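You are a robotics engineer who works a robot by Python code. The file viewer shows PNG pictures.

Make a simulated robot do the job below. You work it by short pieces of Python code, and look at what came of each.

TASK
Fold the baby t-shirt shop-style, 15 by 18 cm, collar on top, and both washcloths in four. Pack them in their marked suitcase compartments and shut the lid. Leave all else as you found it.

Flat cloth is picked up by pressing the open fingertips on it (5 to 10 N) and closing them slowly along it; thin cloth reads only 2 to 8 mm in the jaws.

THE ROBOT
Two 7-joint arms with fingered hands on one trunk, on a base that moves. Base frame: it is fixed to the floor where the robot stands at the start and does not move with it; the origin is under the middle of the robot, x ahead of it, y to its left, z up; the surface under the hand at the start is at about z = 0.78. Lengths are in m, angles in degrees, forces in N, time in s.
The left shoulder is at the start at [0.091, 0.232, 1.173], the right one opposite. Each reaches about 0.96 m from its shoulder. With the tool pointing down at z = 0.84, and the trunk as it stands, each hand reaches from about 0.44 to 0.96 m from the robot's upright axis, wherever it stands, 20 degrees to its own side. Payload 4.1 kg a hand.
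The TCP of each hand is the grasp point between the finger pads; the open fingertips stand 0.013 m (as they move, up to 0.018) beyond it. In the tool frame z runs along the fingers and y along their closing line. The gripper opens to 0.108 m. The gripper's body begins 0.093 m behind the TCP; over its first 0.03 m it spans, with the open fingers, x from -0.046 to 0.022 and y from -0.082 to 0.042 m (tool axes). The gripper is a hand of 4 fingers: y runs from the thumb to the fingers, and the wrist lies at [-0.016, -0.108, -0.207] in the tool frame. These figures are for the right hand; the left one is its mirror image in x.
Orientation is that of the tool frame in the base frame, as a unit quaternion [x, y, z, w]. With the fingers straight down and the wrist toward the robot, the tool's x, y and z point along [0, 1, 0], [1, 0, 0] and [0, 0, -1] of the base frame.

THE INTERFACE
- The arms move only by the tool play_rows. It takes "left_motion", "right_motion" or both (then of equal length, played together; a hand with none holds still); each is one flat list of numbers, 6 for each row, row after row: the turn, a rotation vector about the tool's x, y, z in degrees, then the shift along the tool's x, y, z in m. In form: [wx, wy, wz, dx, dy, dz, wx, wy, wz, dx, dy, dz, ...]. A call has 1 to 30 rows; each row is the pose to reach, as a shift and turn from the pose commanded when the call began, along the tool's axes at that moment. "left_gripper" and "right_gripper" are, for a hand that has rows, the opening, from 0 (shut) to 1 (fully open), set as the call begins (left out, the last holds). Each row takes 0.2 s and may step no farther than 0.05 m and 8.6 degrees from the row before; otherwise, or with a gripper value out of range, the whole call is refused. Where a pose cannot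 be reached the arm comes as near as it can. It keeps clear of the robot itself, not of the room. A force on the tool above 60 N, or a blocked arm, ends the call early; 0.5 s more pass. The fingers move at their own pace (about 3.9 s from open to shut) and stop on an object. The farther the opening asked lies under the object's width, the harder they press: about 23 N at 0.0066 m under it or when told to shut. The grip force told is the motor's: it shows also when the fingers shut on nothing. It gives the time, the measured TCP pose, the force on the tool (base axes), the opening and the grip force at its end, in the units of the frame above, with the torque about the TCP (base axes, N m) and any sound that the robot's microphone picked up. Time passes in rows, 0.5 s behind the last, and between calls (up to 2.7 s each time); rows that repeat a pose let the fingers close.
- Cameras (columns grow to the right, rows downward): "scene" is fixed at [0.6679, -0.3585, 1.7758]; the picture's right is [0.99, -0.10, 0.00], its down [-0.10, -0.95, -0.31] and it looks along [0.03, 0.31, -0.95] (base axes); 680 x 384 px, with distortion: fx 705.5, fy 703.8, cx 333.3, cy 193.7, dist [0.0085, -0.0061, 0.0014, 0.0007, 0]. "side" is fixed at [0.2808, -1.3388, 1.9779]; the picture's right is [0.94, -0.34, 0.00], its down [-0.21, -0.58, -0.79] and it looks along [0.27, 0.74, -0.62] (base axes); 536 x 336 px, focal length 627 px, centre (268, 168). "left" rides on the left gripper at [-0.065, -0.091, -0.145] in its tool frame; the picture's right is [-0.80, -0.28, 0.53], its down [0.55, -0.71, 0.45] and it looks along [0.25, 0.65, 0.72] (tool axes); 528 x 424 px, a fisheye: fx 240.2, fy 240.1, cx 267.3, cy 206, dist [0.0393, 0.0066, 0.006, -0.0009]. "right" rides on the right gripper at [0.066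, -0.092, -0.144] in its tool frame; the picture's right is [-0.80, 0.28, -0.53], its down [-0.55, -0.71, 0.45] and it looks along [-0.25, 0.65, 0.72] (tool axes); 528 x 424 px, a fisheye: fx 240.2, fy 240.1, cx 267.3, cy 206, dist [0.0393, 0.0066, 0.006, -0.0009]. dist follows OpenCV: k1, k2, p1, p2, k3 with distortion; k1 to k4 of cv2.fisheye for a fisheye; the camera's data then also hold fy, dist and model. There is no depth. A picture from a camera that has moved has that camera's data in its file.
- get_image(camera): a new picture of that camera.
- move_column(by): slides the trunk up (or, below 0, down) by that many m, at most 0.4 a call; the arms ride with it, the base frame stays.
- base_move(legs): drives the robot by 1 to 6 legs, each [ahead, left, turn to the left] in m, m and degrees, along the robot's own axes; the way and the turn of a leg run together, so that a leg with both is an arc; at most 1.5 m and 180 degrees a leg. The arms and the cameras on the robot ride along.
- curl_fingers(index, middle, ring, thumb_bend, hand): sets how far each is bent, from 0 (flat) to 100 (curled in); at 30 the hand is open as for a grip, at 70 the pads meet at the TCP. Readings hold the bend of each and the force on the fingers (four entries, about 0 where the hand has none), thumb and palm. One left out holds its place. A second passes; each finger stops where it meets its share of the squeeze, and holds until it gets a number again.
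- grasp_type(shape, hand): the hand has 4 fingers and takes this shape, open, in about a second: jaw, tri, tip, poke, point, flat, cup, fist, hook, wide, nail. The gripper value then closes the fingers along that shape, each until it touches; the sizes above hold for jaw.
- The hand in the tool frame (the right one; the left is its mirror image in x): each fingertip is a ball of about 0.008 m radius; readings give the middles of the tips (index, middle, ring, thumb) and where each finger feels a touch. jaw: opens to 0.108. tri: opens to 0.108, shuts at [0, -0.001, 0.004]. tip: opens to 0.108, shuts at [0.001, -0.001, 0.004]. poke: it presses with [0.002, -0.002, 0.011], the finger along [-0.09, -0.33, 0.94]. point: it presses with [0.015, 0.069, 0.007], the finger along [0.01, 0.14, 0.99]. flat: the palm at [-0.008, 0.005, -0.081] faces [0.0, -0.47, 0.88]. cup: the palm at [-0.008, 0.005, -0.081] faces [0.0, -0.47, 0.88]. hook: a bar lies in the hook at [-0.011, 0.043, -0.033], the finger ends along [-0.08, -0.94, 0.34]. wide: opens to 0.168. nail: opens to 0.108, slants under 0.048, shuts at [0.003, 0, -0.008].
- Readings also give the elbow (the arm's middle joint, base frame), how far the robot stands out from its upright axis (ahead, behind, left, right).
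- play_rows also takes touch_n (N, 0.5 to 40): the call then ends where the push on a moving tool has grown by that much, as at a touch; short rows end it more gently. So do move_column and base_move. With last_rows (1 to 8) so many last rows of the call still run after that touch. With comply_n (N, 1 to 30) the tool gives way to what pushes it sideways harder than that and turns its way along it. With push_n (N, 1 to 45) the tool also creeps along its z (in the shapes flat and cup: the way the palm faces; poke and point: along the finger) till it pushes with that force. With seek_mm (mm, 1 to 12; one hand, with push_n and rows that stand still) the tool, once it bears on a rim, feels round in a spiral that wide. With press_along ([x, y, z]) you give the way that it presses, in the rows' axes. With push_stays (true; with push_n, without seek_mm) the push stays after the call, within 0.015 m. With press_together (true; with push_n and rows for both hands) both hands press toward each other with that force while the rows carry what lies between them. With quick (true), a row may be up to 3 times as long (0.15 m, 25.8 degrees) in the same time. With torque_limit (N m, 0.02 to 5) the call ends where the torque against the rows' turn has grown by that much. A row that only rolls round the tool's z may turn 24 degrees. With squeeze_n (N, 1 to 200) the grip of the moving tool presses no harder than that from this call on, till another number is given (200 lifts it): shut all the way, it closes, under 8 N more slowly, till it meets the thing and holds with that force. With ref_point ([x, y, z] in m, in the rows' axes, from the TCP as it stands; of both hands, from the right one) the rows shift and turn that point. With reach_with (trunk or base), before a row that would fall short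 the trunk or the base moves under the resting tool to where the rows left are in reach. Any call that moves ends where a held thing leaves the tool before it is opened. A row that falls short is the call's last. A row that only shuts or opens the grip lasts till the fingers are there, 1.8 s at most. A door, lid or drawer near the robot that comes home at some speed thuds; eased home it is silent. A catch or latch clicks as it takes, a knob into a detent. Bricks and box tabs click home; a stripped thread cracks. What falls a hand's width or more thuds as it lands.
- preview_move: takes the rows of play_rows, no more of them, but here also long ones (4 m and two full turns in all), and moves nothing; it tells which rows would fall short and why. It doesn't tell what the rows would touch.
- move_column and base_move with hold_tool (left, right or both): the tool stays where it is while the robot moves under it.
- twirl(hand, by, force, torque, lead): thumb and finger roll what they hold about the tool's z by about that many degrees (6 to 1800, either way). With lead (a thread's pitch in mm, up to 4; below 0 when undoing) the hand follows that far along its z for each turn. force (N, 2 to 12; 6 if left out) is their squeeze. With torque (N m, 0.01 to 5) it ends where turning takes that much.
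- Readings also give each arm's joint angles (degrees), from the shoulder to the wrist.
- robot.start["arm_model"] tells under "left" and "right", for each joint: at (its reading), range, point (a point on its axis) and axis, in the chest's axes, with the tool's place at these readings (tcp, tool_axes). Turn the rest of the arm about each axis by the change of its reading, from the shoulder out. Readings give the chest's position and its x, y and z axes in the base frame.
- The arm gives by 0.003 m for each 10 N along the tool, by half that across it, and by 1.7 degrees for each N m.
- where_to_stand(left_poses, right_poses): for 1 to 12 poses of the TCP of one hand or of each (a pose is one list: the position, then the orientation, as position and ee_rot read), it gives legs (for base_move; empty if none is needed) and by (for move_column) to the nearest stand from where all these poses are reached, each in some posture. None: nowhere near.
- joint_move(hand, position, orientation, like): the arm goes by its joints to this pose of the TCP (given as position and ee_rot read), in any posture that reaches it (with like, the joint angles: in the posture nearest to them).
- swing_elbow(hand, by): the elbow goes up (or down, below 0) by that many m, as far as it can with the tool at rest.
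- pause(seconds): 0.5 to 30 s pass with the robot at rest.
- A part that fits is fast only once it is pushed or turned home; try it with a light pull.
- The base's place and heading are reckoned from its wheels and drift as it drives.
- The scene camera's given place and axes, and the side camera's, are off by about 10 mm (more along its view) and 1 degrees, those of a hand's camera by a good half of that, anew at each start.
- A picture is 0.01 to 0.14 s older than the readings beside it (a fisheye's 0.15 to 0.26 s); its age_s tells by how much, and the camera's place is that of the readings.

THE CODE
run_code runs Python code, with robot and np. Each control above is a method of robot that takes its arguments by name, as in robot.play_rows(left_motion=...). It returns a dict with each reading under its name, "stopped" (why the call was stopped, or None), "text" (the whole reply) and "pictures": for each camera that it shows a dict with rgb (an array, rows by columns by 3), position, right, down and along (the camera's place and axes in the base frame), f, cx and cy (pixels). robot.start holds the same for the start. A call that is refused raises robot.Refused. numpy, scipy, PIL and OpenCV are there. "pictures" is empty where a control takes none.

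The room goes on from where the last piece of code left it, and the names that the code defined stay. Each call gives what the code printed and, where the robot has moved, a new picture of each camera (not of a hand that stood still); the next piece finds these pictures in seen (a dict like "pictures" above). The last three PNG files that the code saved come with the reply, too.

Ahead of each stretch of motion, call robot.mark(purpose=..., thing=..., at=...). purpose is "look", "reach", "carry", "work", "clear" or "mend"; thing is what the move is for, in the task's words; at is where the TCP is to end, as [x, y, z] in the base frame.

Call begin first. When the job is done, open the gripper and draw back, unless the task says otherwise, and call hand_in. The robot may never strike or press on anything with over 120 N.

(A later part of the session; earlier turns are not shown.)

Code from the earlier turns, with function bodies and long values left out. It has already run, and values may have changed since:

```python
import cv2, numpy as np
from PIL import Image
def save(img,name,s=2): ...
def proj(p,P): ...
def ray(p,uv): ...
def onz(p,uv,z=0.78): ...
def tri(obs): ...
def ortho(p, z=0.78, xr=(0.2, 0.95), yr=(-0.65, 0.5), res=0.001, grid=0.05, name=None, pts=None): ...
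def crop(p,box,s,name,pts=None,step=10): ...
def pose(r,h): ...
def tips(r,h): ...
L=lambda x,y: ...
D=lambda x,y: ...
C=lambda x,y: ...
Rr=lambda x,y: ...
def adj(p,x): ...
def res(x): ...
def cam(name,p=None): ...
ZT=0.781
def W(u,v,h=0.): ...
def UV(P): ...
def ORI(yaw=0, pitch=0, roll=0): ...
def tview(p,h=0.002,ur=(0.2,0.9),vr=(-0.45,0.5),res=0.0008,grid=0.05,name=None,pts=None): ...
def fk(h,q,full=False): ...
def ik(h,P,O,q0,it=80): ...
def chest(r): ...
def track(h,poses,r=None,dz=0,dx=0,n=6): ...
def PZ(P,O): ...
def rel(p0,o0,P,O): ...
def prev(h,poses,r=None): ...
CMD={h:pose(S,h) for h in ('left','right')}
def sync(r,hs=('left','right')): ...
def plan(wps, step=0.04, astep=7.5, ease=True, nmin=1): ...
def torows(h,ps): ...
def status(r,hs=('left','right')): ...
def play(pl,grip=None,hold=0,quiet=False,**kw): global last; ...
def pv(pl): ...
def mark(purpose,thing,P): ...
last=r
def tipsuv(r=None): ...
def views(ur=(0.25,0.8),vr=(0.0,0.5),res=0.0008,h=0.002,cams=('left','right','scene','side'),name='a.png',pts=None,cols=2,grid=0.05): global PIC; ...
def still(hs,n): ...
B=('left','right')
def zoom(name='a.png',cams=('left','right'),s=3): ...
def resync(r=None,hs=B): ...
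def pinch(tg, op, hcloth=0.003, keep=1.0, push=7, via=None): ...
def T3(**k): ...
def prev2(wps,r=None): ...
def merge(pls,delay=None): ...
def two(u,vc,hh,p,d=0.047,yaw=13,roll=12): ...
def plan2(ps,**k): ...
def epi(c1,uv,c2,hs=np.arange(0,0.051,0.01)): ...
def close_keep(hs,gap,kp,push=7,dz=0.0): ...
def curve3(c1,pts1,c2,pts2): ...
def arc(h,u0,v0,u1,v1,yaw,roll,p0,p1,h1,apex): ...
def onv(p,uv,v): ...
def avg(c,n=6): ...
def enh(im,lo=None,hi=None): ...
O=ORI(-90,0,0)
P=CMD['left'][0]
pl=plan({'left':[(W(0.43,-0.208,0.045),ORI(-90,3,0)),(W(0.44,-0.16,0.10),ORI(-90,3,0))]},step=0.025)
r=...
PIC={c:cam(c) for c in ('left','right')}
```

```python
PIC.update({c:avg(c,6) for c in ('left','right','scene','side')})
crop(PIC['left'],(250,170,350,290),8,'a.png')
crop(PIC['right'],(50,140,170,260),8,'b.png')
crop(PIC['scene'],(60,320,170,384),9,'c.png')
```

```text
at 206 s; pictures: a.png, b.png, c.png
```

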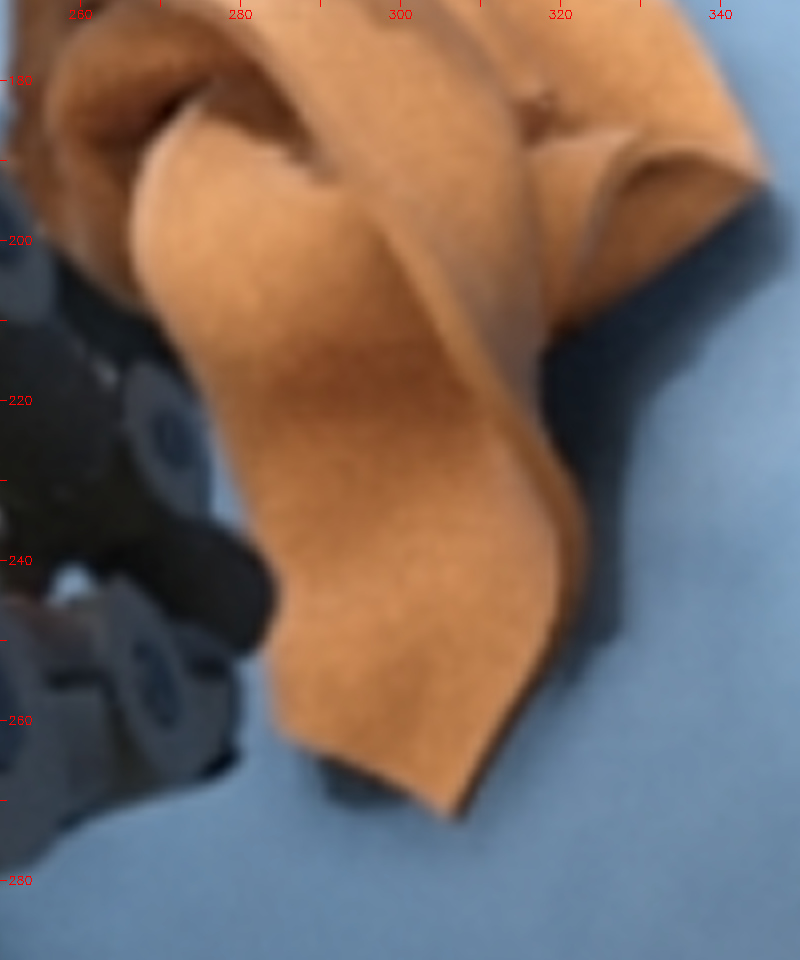

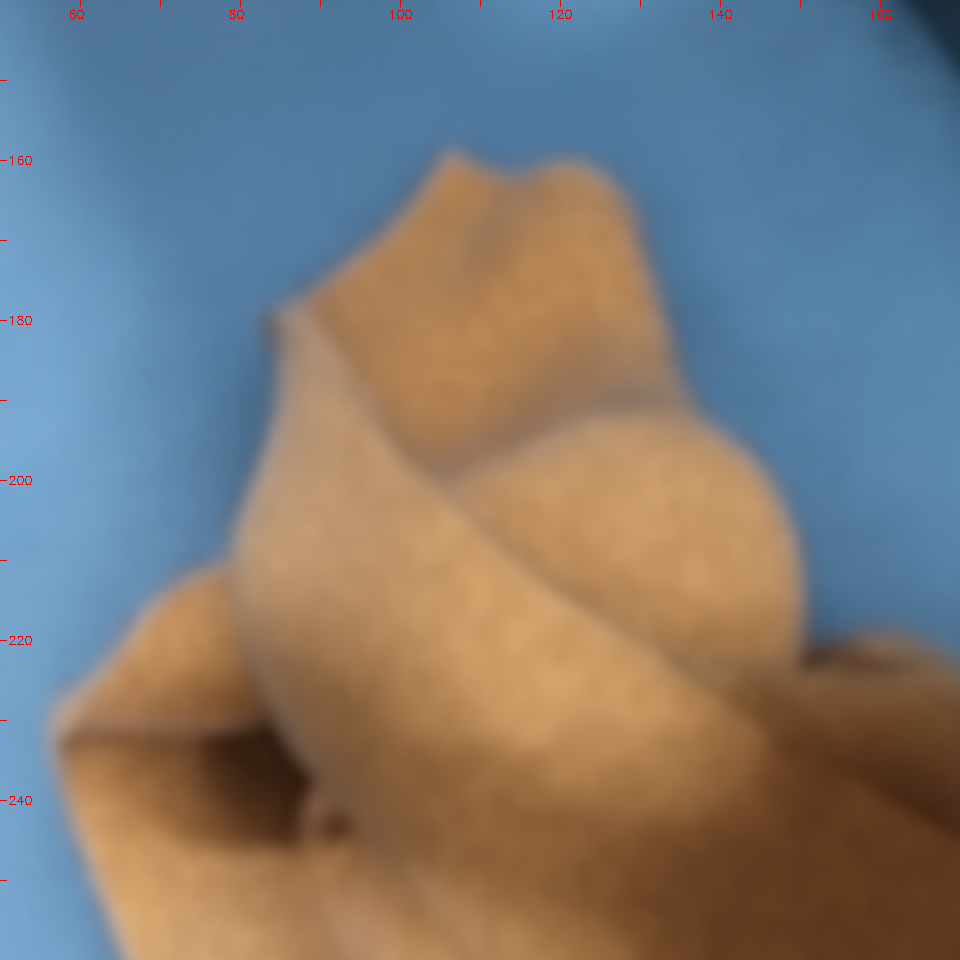

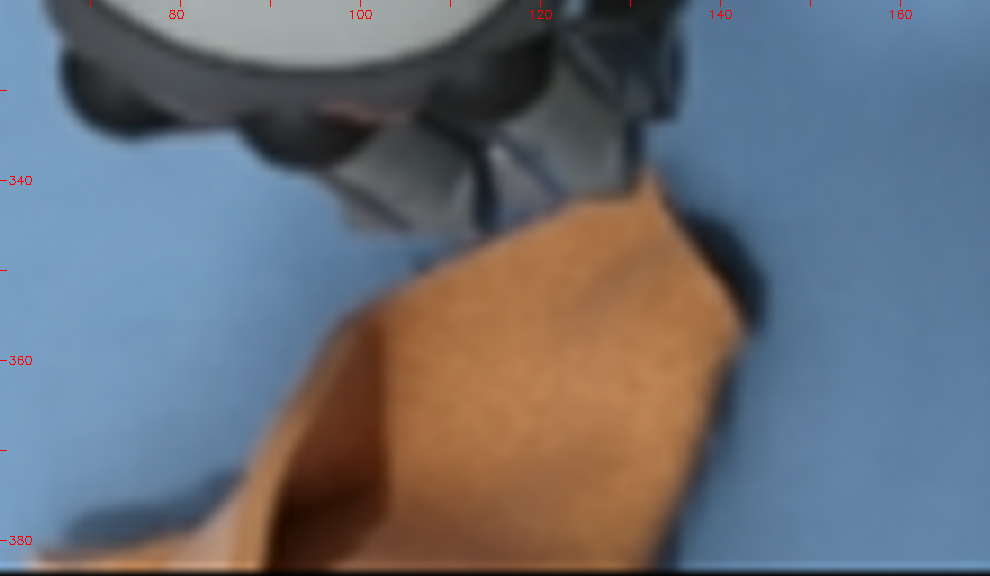

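```python
print('tip'); T3(left=(306.5,272.5),right=(106.5,158.5))
print('second corner'); T3(left=(285,262),right=(127,162)); T3(left=(285,262),scene=(143,356))
for c,uv in [('left',(306.5,272.5)),('right',(106.5,158.5)),('left',(285,262)),('scene',(143,356)),('scene',(132,339))]:
    print(c,uv,UV(onz(PIC[c],uv,ZT+0.003)).round(4))
# edge curve matching left <-> right
EL=[(306.5,272.5),(312,262),(318,252),(320.5,243),(319,234),(314,225),(309,217),(302,205),(296,196),(290,188),(284,178)]
ER=np.array([(106.5,158.5),(102,165),(97,170.5),(91,175.5),(88,178),(93,185),(98,193),(104,200),(112,208),(122,215),(132,222),(141,228)],float)
from scipy.interpolate import interp1d
ERs=interp1d(np.arange(len(ER)),ER,axis=0)(np.linspace(0,len(ER)-1,200))
for uv in EL:
    res=[]
    for q in ERs:
        X,e=tri([(PIC['left'],uv),(PIC['right'],q)]); res.append((np.abs(np.array(e)).sum(),UV(X),q))
    res.sort(key=lambda a:a[0]); print(uv,res[0][1].round(4),round(res[0][0],2),res[0][2].round(0))
ims=[tview(PIC[c],0.004,(0.36,0.50),(-0.28,-0.14),0.00025,grid=0.02) for c in ('left','right','scene')]
Image.fromarray(np.hstack(ims)).save('a.png')
```

```text
tip
[ 0.4433 -0.1776  0.0039] [[-0.7, 0.3], [-0.6, 0.4]]
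second corner
[ 0.4599 -0.1989  0.0123] [[-0.5, 0.2], [-0.5, 0.3]]
[ 0.462  -0.202   0.0061] [[-0.2, 0.5], [-0.4, 0.3]]
left (306.5, 272.5) [ 0.4428 -0.1779  0.003 ]
right (106.5, 158.5) [ 0.4445 -0.1767  0.003 ]
left (285, 262) [ 0.4628 -0.2044  0.003 ]
scene (143, 356) [ 0.4617 -0.2013  0.003 ]
scene (132, 339) [ 0.4447 -0.1784  0.003 ]
(306.5, 272.5) [ 0.4427 -0.178   0.0028] 0.2 [106. 160.]
(312, 262) [ 0.4534 -0.23   -0.0807] 0.0 [133. 222.]
(318, 252) [ 0.4204 -0.1917  0.0056] 0.0 [ 92. 174.]
(320.5, 243) [ 0.4129 -0.1973  0.0104] 1.2 [ 88. 178.]
(319, 234) [ 0.4099 -0.2035  0.0185] 4.8 [ 88. 178.]
(314, 225) [ 0.4085 -0.2104  0.0284] 4.2 [ 88. 178.]
(309, 217) [ 0.4074 -0.2163  0.0375] 3.2 [ 88. 178.]
(302, 205) [ 0.4056 -0.2251  0.0501] 2.0 [ 88. 178.]
(296, 196) [ 0.4046 -0.2319  0.0594] 0.1 [ 88. 178.]
(290, 188) [ 0.4046 -0.2374  0.0686] 0.0 [ 90. 177.]
(284, 178) [ 0.4035 -0.2442  0.0787] 0.0 [ 90. 176.]
at 206 s; pictures: a.png
```

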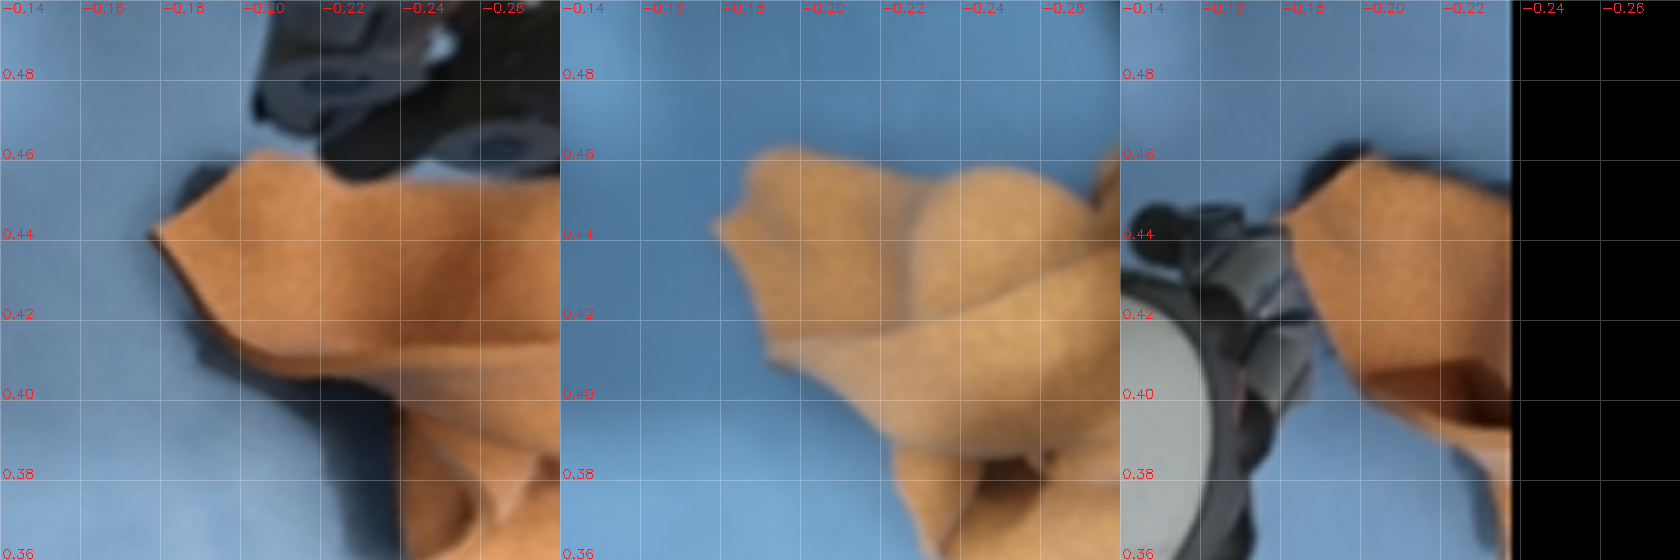

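```python
O=ORI(-92,6,0); P=W(0.439,-0.209,0.0165)
mark('mend','orange washcloth, free corner',P)
pl=plan({'left':[(W(0.439,-0.195,0.06),O),(W(0.439,-0.206,0.03),O),(P,O)]},step=0.02)
if pv(pl):
    play(pl,grip={'left':0.28},quiet=True)
    r=play(still(['left'],4),push_n=7)
    print([t.round(4) for t in tipsuv(r)[:4]])
    print(r['text'])
    PIC={c:cam(c) for c in ('left','right')}
    Image.fromarray(np.hstack([cv2.resize(PIC['left']['rgb'][180:330,200:350],None,fx=5,fy=5,interpolation=cv2.INTER_CUBIC),cv2.resize(PIC['right']['rgb'][110:260,40:190],None,fx=5,fy=5,interpolation=cv2.INTER_CUBIC)])).save('a.png')
```

```text
6 rows: every row is in reach
left uvh [ 0.4389 -0.209   0.0163] err [-0.0001  0.     -0.0002] 0.7 F [-0.7, 0.2, 5.9] w 0.0311 gf 0.1 ff [0.1, 0.0, 0.1, 0.0, 0.0, 0.0] q [44, 4, -78, 86, 52, -46, -14]
t 209.0 stopped None []
[array([ 0.4311, -0.2324,  0.014 ]), array([ 0.4484, -0.2329,  0.0141]), array([ 0.4651, -0.2334,  0.0187]), array([ 0.4409, -0.185 ,  0.0108])]
clock: 209.0
left_position: [0.4133, -0.2559, 0.7973]
left_ee_rot: [0.996, -0.069, 0.001, 0.052]
left_force: [-0.7, 0.2, 5.9]
left_mean force: [-0.31, 0.4, 3.61]
left_moment: [0.33, -0.2, 0.22]
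left_gripper_width: 0.0311
left_finger_force: 0.1
left_shape: jaw
left_bend: [59.0, 59.0, 59.0, 59.0]
left_finger forces: [0.1, 0.0, 0.1, 0.0, 0.0, 0.0]
left_fingertips: [[-0.0072, 0.0232, 0.0047], [0.0102, 0.0233, 0.0047], [0.0269, 0.0238, 0.0003], [0.0013, -0.0245, 0.003]]
left_joint angles: [44.5, 3.6, -77.6, 86.5, 51.8, -46.2, -13.9]
left_elbow: [0.346, 0.198, 1.035]
right_position: [0.4318, -0.4205, 0.8754]
right_ee_rot: [0.584, 0.811, 0.016, -0.023]
right_force: [2.0, -0.1, -0.4]
right_mean force: [2.02, -0.13, -0.43]
right_moment: [0.08, 0.15, 0.19]
right_gripper_width: 0.0302
right_finger_force: 0.1
right_shape: jaw
right_bend: [59.0, 59.0, 60.0, 59.0]
right_finger forces: [0.0, 0.0, 0.0, 0.0, 0.0, 0.0]
right_fingertips: [[0.0077, 0.0225, 0.0035], [-0.0104, 0.0216, 0.0036], [-0.0274, 0.0217, -0.0001], [-0.001, -0.023, 0.003]]
right_joint angles: [22.6, 93.1, -78.8, 117.0, -15.0, -13.8, 97.5]
right_elbow: [0.132, -0.619, 1.311]
left joints allow a turn about the tool's z of: [70.0, -40.0]
trunk travel left (down, up): [-0.816, 0.124]
robot x, y, heading: [0.0006, 0.0011, -0.1]
stands out: [0.5, 0.29, 0.3, 0.7]
chest position: [0.0034, -0.003, 1.3082]
chest axes: [[1.0, 0.0001, -0.0026], [-0.0001, 1.0, 0.0023], [0.0026, -0.0023, 1.0]]
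at 209 s; pictures: scene, left, side, a.png
```

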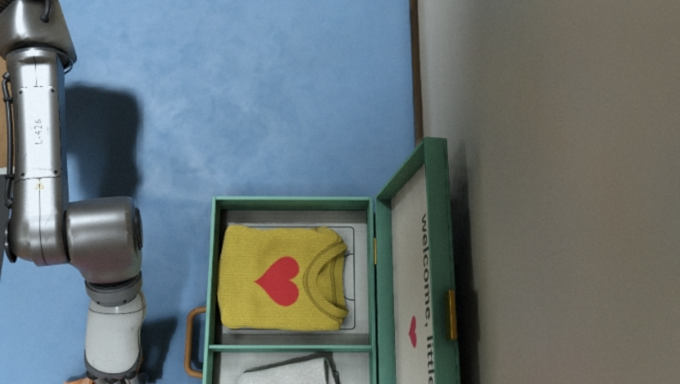

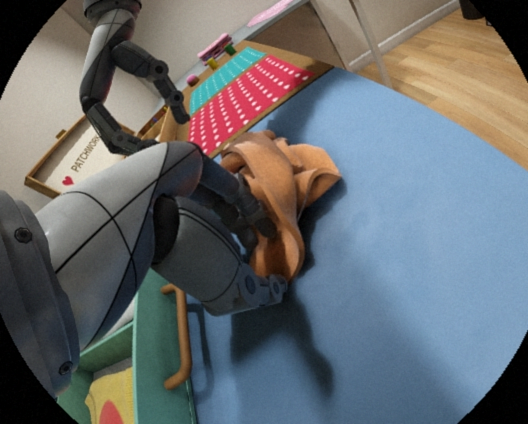

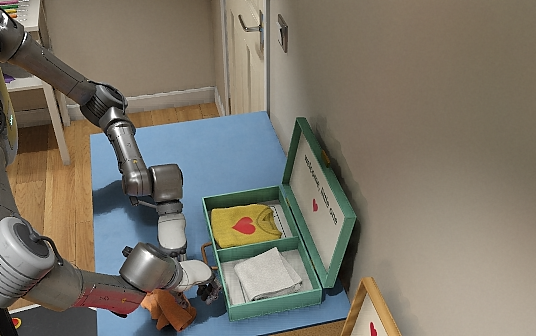

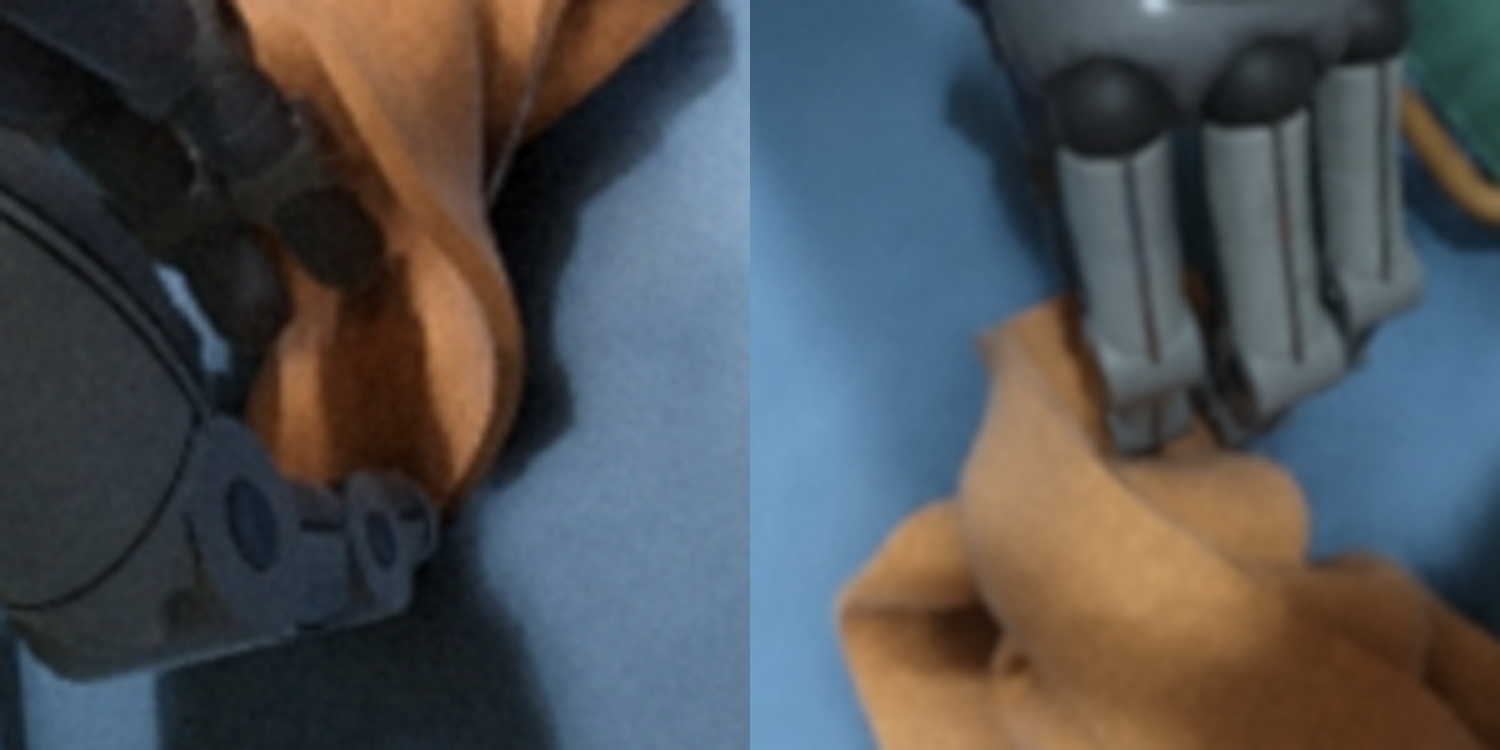

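```python
CMD['left']=(CMD['left'][0]-np.array([0,0,0.001]),ORI(-92,4,0))
r=close_keep(['left'],0.031,-0.6,push=8)
print([t.round(4) for t in tipsuv(r)[:4]])
PIC={c:cam(c) for c in ('left','right')}
Image.fromarray(np.hstack([cv2.resize(PIC['left']['rgb'][180:330,200:350],None,fx=5,fy=5,interpolation=cv2.INTER_CUBIC),cv2.resize(PIC['right']['rgb'][110:260,40:190],None,fx=5,fy=5,interpolation=cv2.INTER_CUBIC)])).save('a.png')
```

```text
left uvh [ 0.4379 -0.2209  0.0166] err [-0.0008 -0.0007  0.0011] 2.1 F [-1.6, 1.3, 6.0] w 0.0 gf 23.3 ff [0.0, 0.1, 0.0, 0.1, 0.0, 0.0] q [45, 2, -78, 85, 52, -46, -14]
t 211.1 stopped None []
[array([ 0.4324, -0.226 ,  0.0131]), array([ 0.4486, -0.2269,  0.0126]), array([ 0.4652, -0.2221,  0.0158]), array([ 0.438 , -0.2086,  0.0112])]
at 211 s; pictures: scene, left, side, a.png
```

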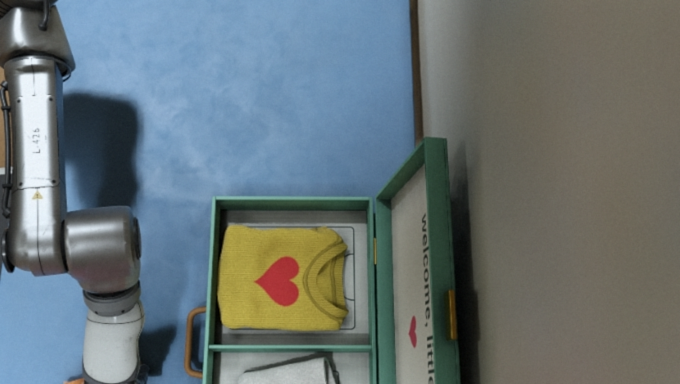

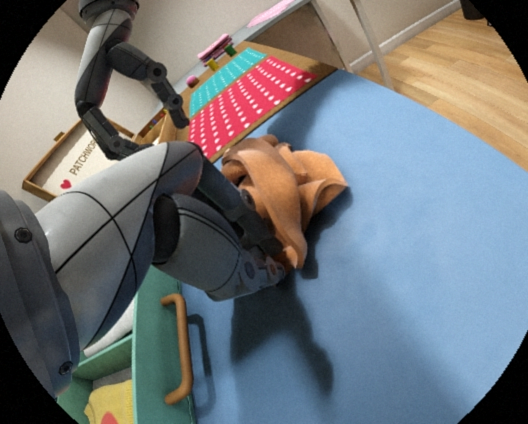

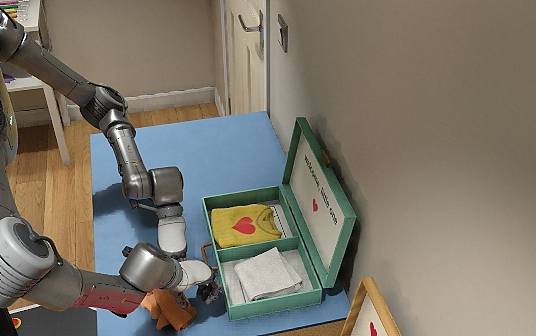

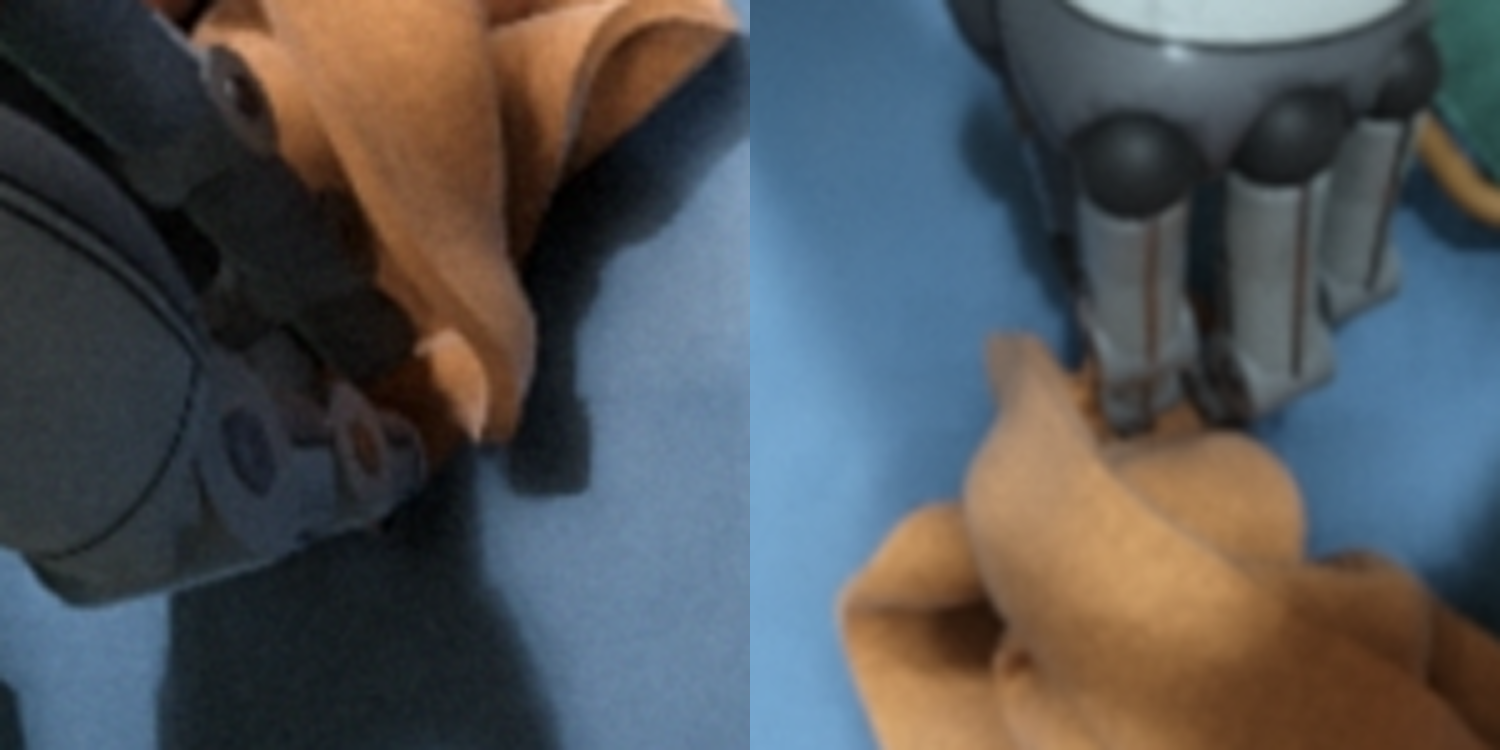

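```python
mark('carry','orange washcloth, by its corner',W(0.45,-0.12,0.16))
pl=plan({'left':[(W(0.438,-0.212,0.045),ORI(-92,4,0)),(W(0.45,-0.12,0.16),ORI(-85,3,0))]},step=0.025)
if pv(pl): r=play(pl)
PIC={c:cam(c) for c in ('left','right')}
Image.fromarray(np.hstack([cv2.resize(PIC[c]['rgb'],None,fx=1.7,fy=1.7,interpolation=cv2.INTER_CUBIC) for c in ('left','right')])).save('a.png')
```

```text
9 rows: every row is in reach
left uvh [ 0.4492 -0.1146  0.1564] err [-0.0002  0.0055 -0.0036] 2.1 F [-0.5, -1.2, 0.2] w 0.0 gf 23.2 ff [0.0, 0.0, 0.1, 0.0, 0.0, 0.0] q [48, 19, -68, 115, 51, -62, 2]
t 213.5 stopped None []
at 214 s; pictures: scene, left, side, a.png
```

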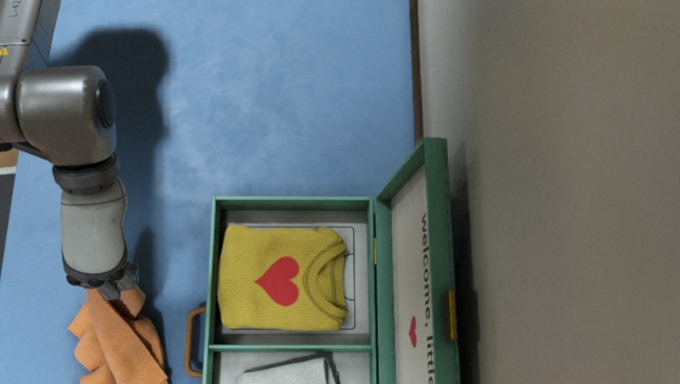

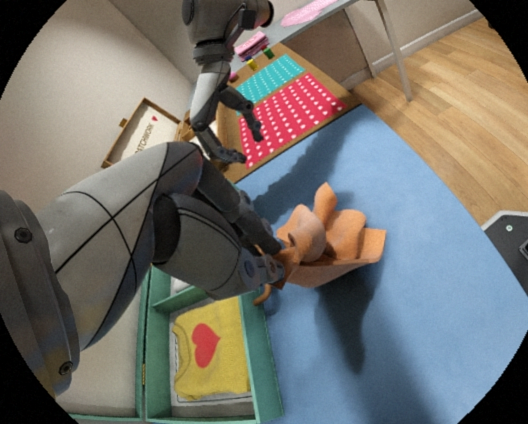

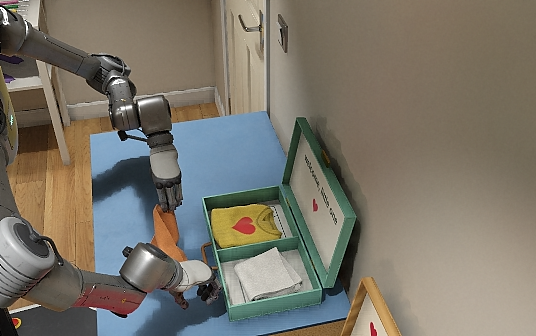

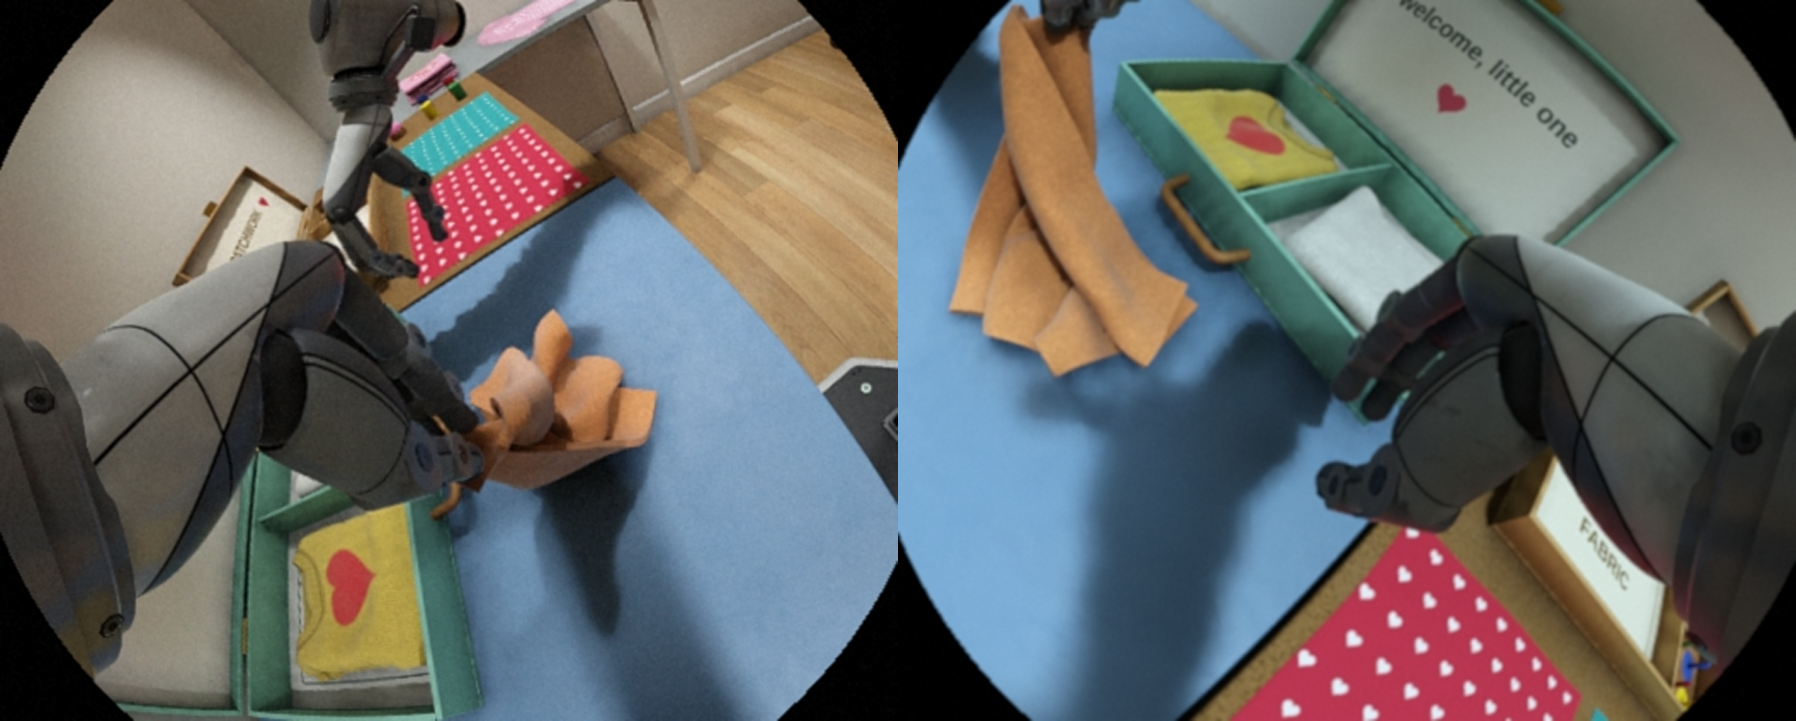

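```python
PIC.update({c:avg(c,6) for c in ('left','right','scene','side')})
crop(PIC['right'],(10,0,200,240),5,'a.png')
crop(PIC['left'],(250,160,410,310),6,'b.png')
crop(PIC['scene'],(50,270,200,384),7,'c.png')
print(last['text'][:700])
```

```text
clock: 213.5
left_position: [0.4339, -0.1632, 0.9374]
left_ee_rot: [0.999, -0.01, 0.001, 0.044]
left_force: [-0.5, -1.2, 0.2]
left_moment: [0.29, -0.15, -0.13]
left_gripper_width: 0.0
left_finger_force: 23.2
left_shape: jaw
left_bend: [70.0, 70.0, 72.0, 69.0]
left_finger forces: [0.0, 0.0, 0.1, 0.0, 0.0, 0.0]
left_fingertips: [[-0.0054, 0.0064, 0.0058], [0.0123, 0.0061, 0.0046], [0.0273, 0.0003, 0.0011], [0.0004, -0.0123, 0.0036]]
left_joint angles: [47.8, 18.9, -67.8, 114.6, 50.9, -61.9, 2.4]
left_elbow: [0.378, 0.294, 1.072]
right_position: [0.432, -0.4207, 0.8753]
right_ee_rot: [0.584, 0.811, 0.016, -0.023]
right_force: [2.4, 0.4, -0.6]
right_moment: [0.01, 0.2, 0.17]
right_gripper_width:
at 214 s; pictures: a.png, b.png, c.png
```

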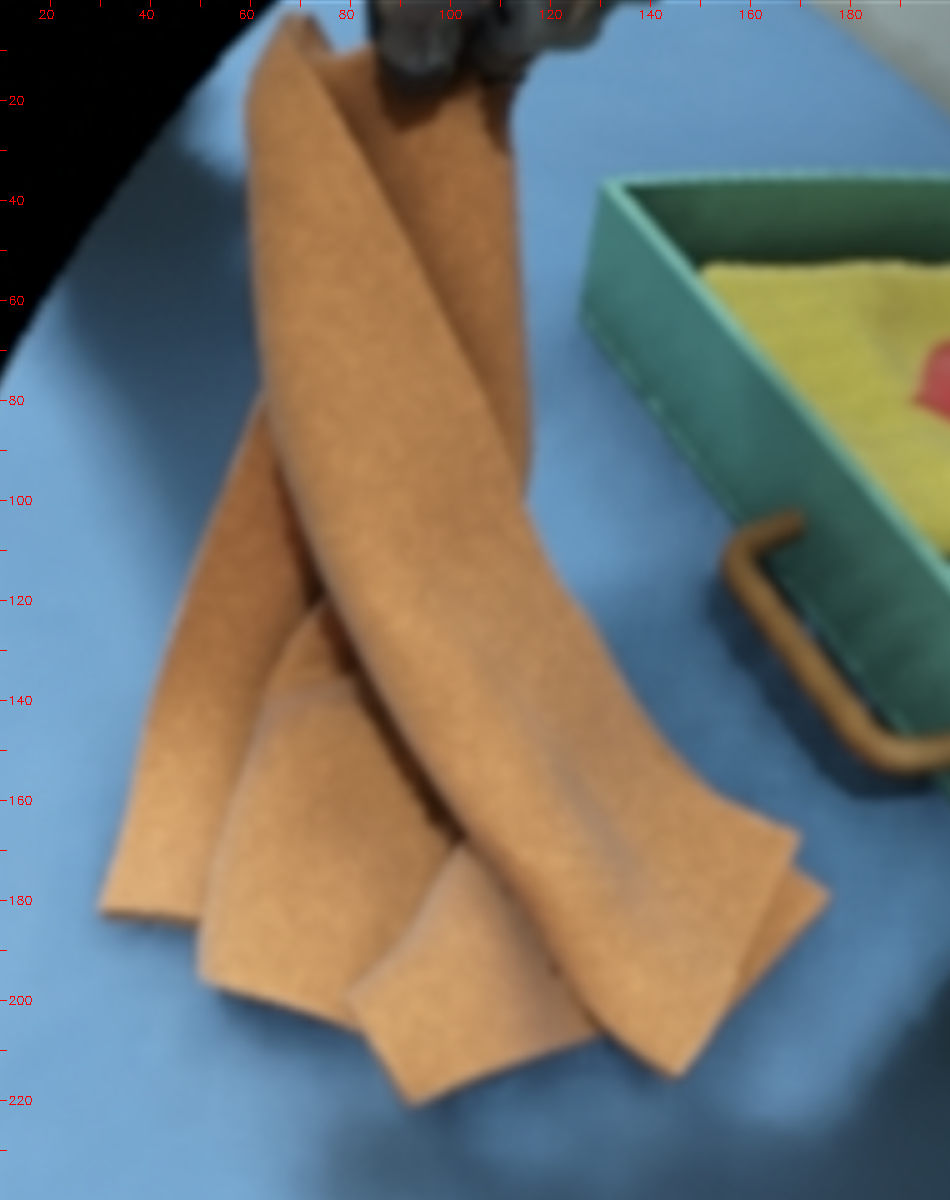

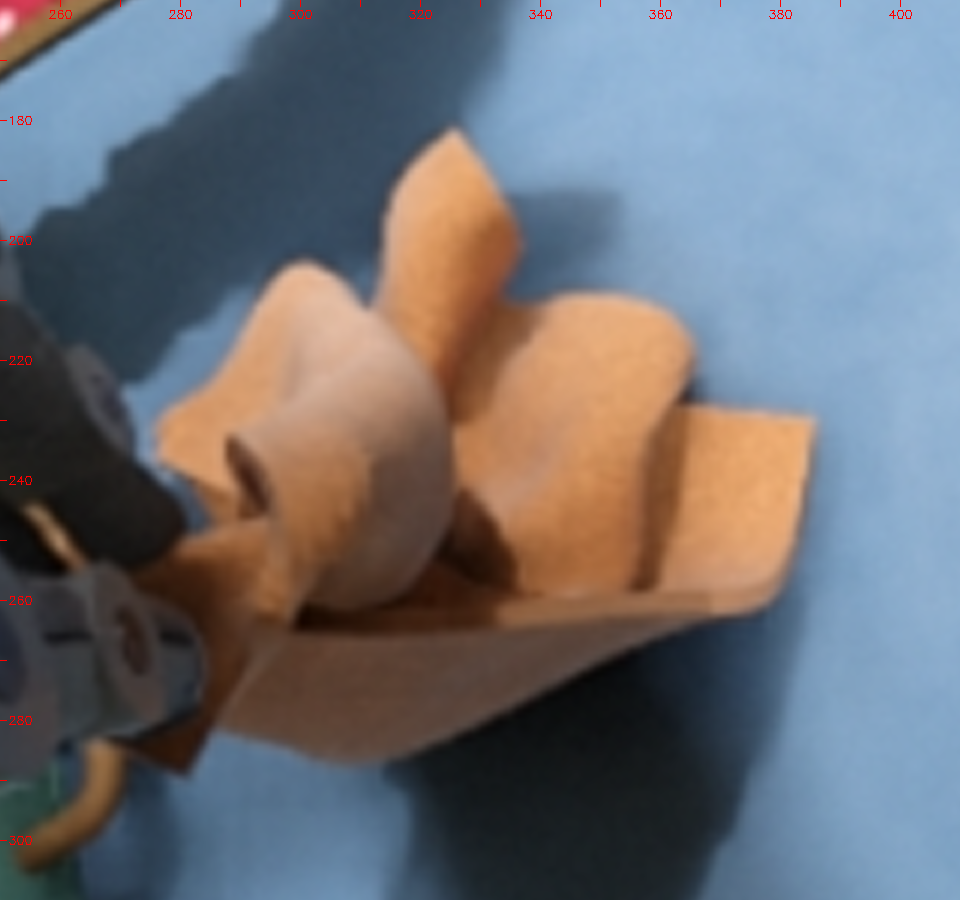

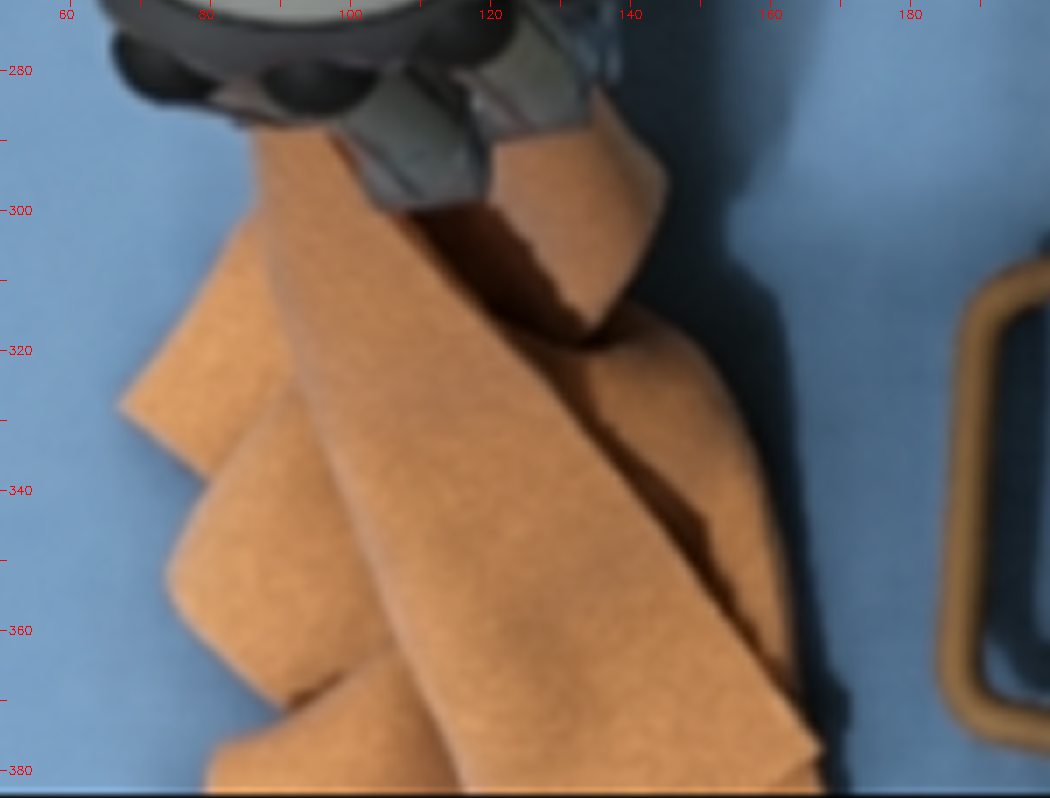

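```python
print('E'); E=T3(right=(170,167),scene=(167.5,377),left=(276.5,236))
T3(right=(170,167),scene=(167.5,377))
print('D'); D=T3(right=(30,182),scene=(67,328),left=(386,229.5))
print('G'); G=T3(right=(93,221),left=(325.5,181))
print('band end'); T3(right=(145,215),left=(301,203.5))
print('under tip',UV(onz(PIC['right'],(176,179),ZT+0.003)), UV(onz(PIC['right'],(176,179),ZT+0.012)))
print('edge'); T3(right=(152,158),scene=(155,362))
Fp=UV(pose(last,'left')[0]); print([np.linalg.norm(x-Fp) for x in (E,D,G)])
ims=[tview(PIC[c],0.008,(0.33,0.56),(-0.34,-0.08),0.0004,grid=0.02) for c in ('left','right','scene','side')]
Image.fromarray(np.vstack([np.hstack(ims[:2]),np.hstack(ims[2:])])).save('a.png')
```

```text
E
[ 0.4989 -0.231   0.0189] [[0.2, 0.1], [-1.2, 0.7], [-0.5, 1.0]]
[ 0.5    -0.2298  0.0169] [[0.2, 0.1], [-0.1, -0.1]]
D
[ 0.3535 -0.1646  0.0033] [[-1.1, -0.1], [-0.5, 0.8], [-0.8, 1.2]]
G
[ 0.393  -0.2599  0.0406] [[-0.8, 0.5], [-0.5, 0.2]]
band end
[ 0.4443 -0.268   0.0162] [[0.2, -0.1], [0.2, -0.0]]
under tip [ 0.50473534 -0.24004446  0.003     ] [ 0.49970759 -0.24451426  0.012     ]
edge
[ 0.484  -0.2118  0.0225] [[-1.0, -0.5], [0.5, 0.7]]
[np.float64(0.18689516621169736), np.float64(0.1873733200939441), np.float64(0.194110445489039)]
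at 214 s; pictures: a.png
```

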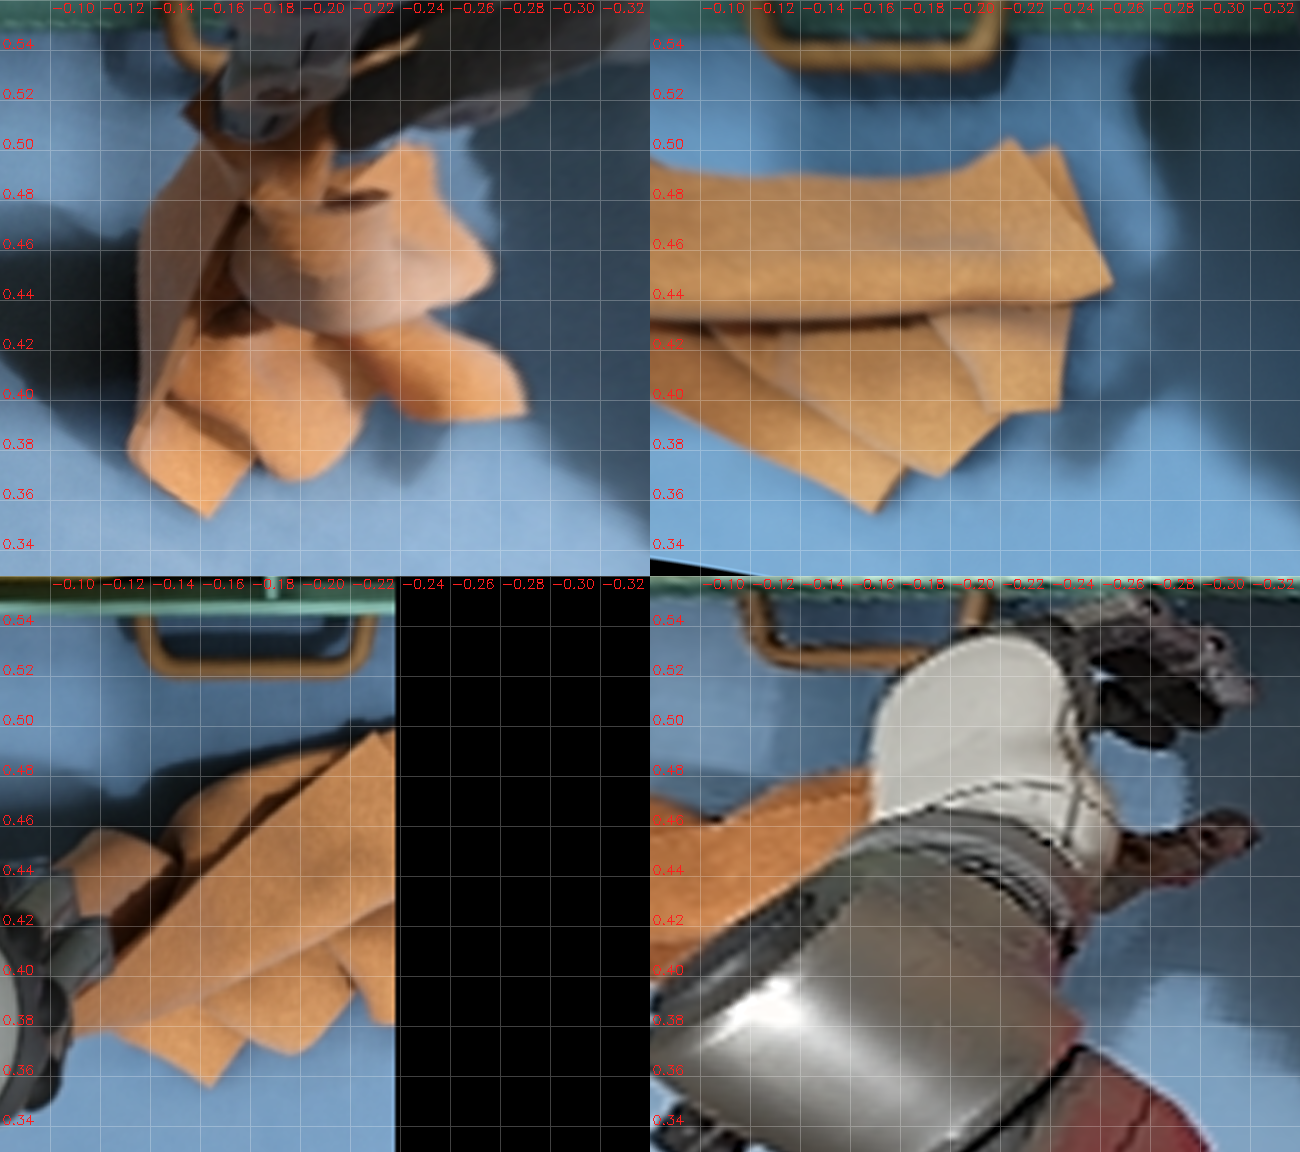

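```python
wl=[(W(0.47,-0.03,0.25),ORI(-72,6,0)),(W(0.52,0.12,0.34),ORI(-50,10,-3)),(W(0.60,0.25,0.365),ORI(-25,12,-6))]
wr=[(W(0.485,-0.31,0.13),ORI(24,2,6)),(W(0.51,-0.16,0.18),ORI(20,8,18)),(W(0.56,0.02,0.19),ORI(15,10,30))]
pl=plan({'left':wl,'right':wr},step=0.035)
ok=pv(pl)
```

```text
16 rows: every row is in reach
at 214 s; pictures: scene, side
```

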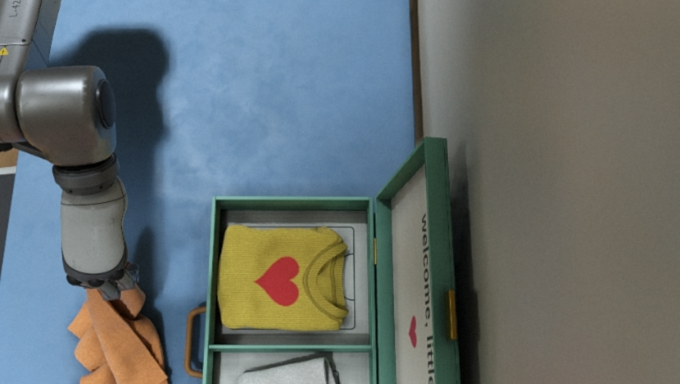

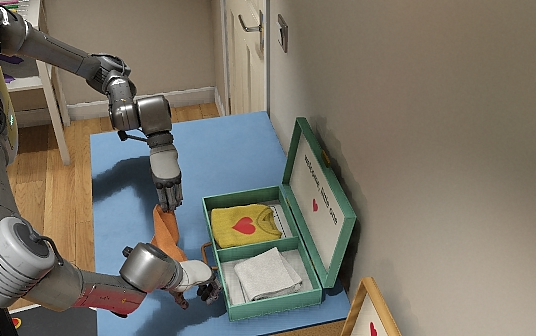

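```python
mark('carry','orange washcloth, hung by one corner over the free table',wl[-1][0])
r=play(pl,grip={'right':0.5})
PIC.update({c:avg(c,4) for c in ('left','right','scene','side')})
Image.fromarray(np.hstack([cv2.resize(PIC[c]['rgb'],None,fx=1.7,fy=1.7,interpolation=cv2.INTER_CUBIC) for c in ('left','right')])).save('a.png')
crop(PIC['side'],(120,40,300,240),5,'b.png')
crop(PIC['scene'],(130,0,380,200),4.5,'c.png')
```

```text
left uvh [0.5978 0.2629 0.3483] err [-0.0008  0.0131 -0.0167] 2.0 F [-0.4, 0.2, 0.5] w 0.0 gf 23.1 ff [0.0, 0.1, 0.1, 0.0, 0.1, 0.0] q [37, 57, -28, 127, 56, -66, 34]
right uvh [0.5604 0.0205 0.1899] err [ 0.0005  0.0005 -0.0001] 0.4 F [-0.8, -0.8, -1.2] w 0.052 gf 0.0 ff [0.0, 0.0, 0.0, 0.0, 0.1, 0.0] q [46, 52, -79, 124, 2, -51, 111]
t 218.2 stopped None []
at 221 s; pictures: scene, right, left, side, a.png, b.png, c.png
```

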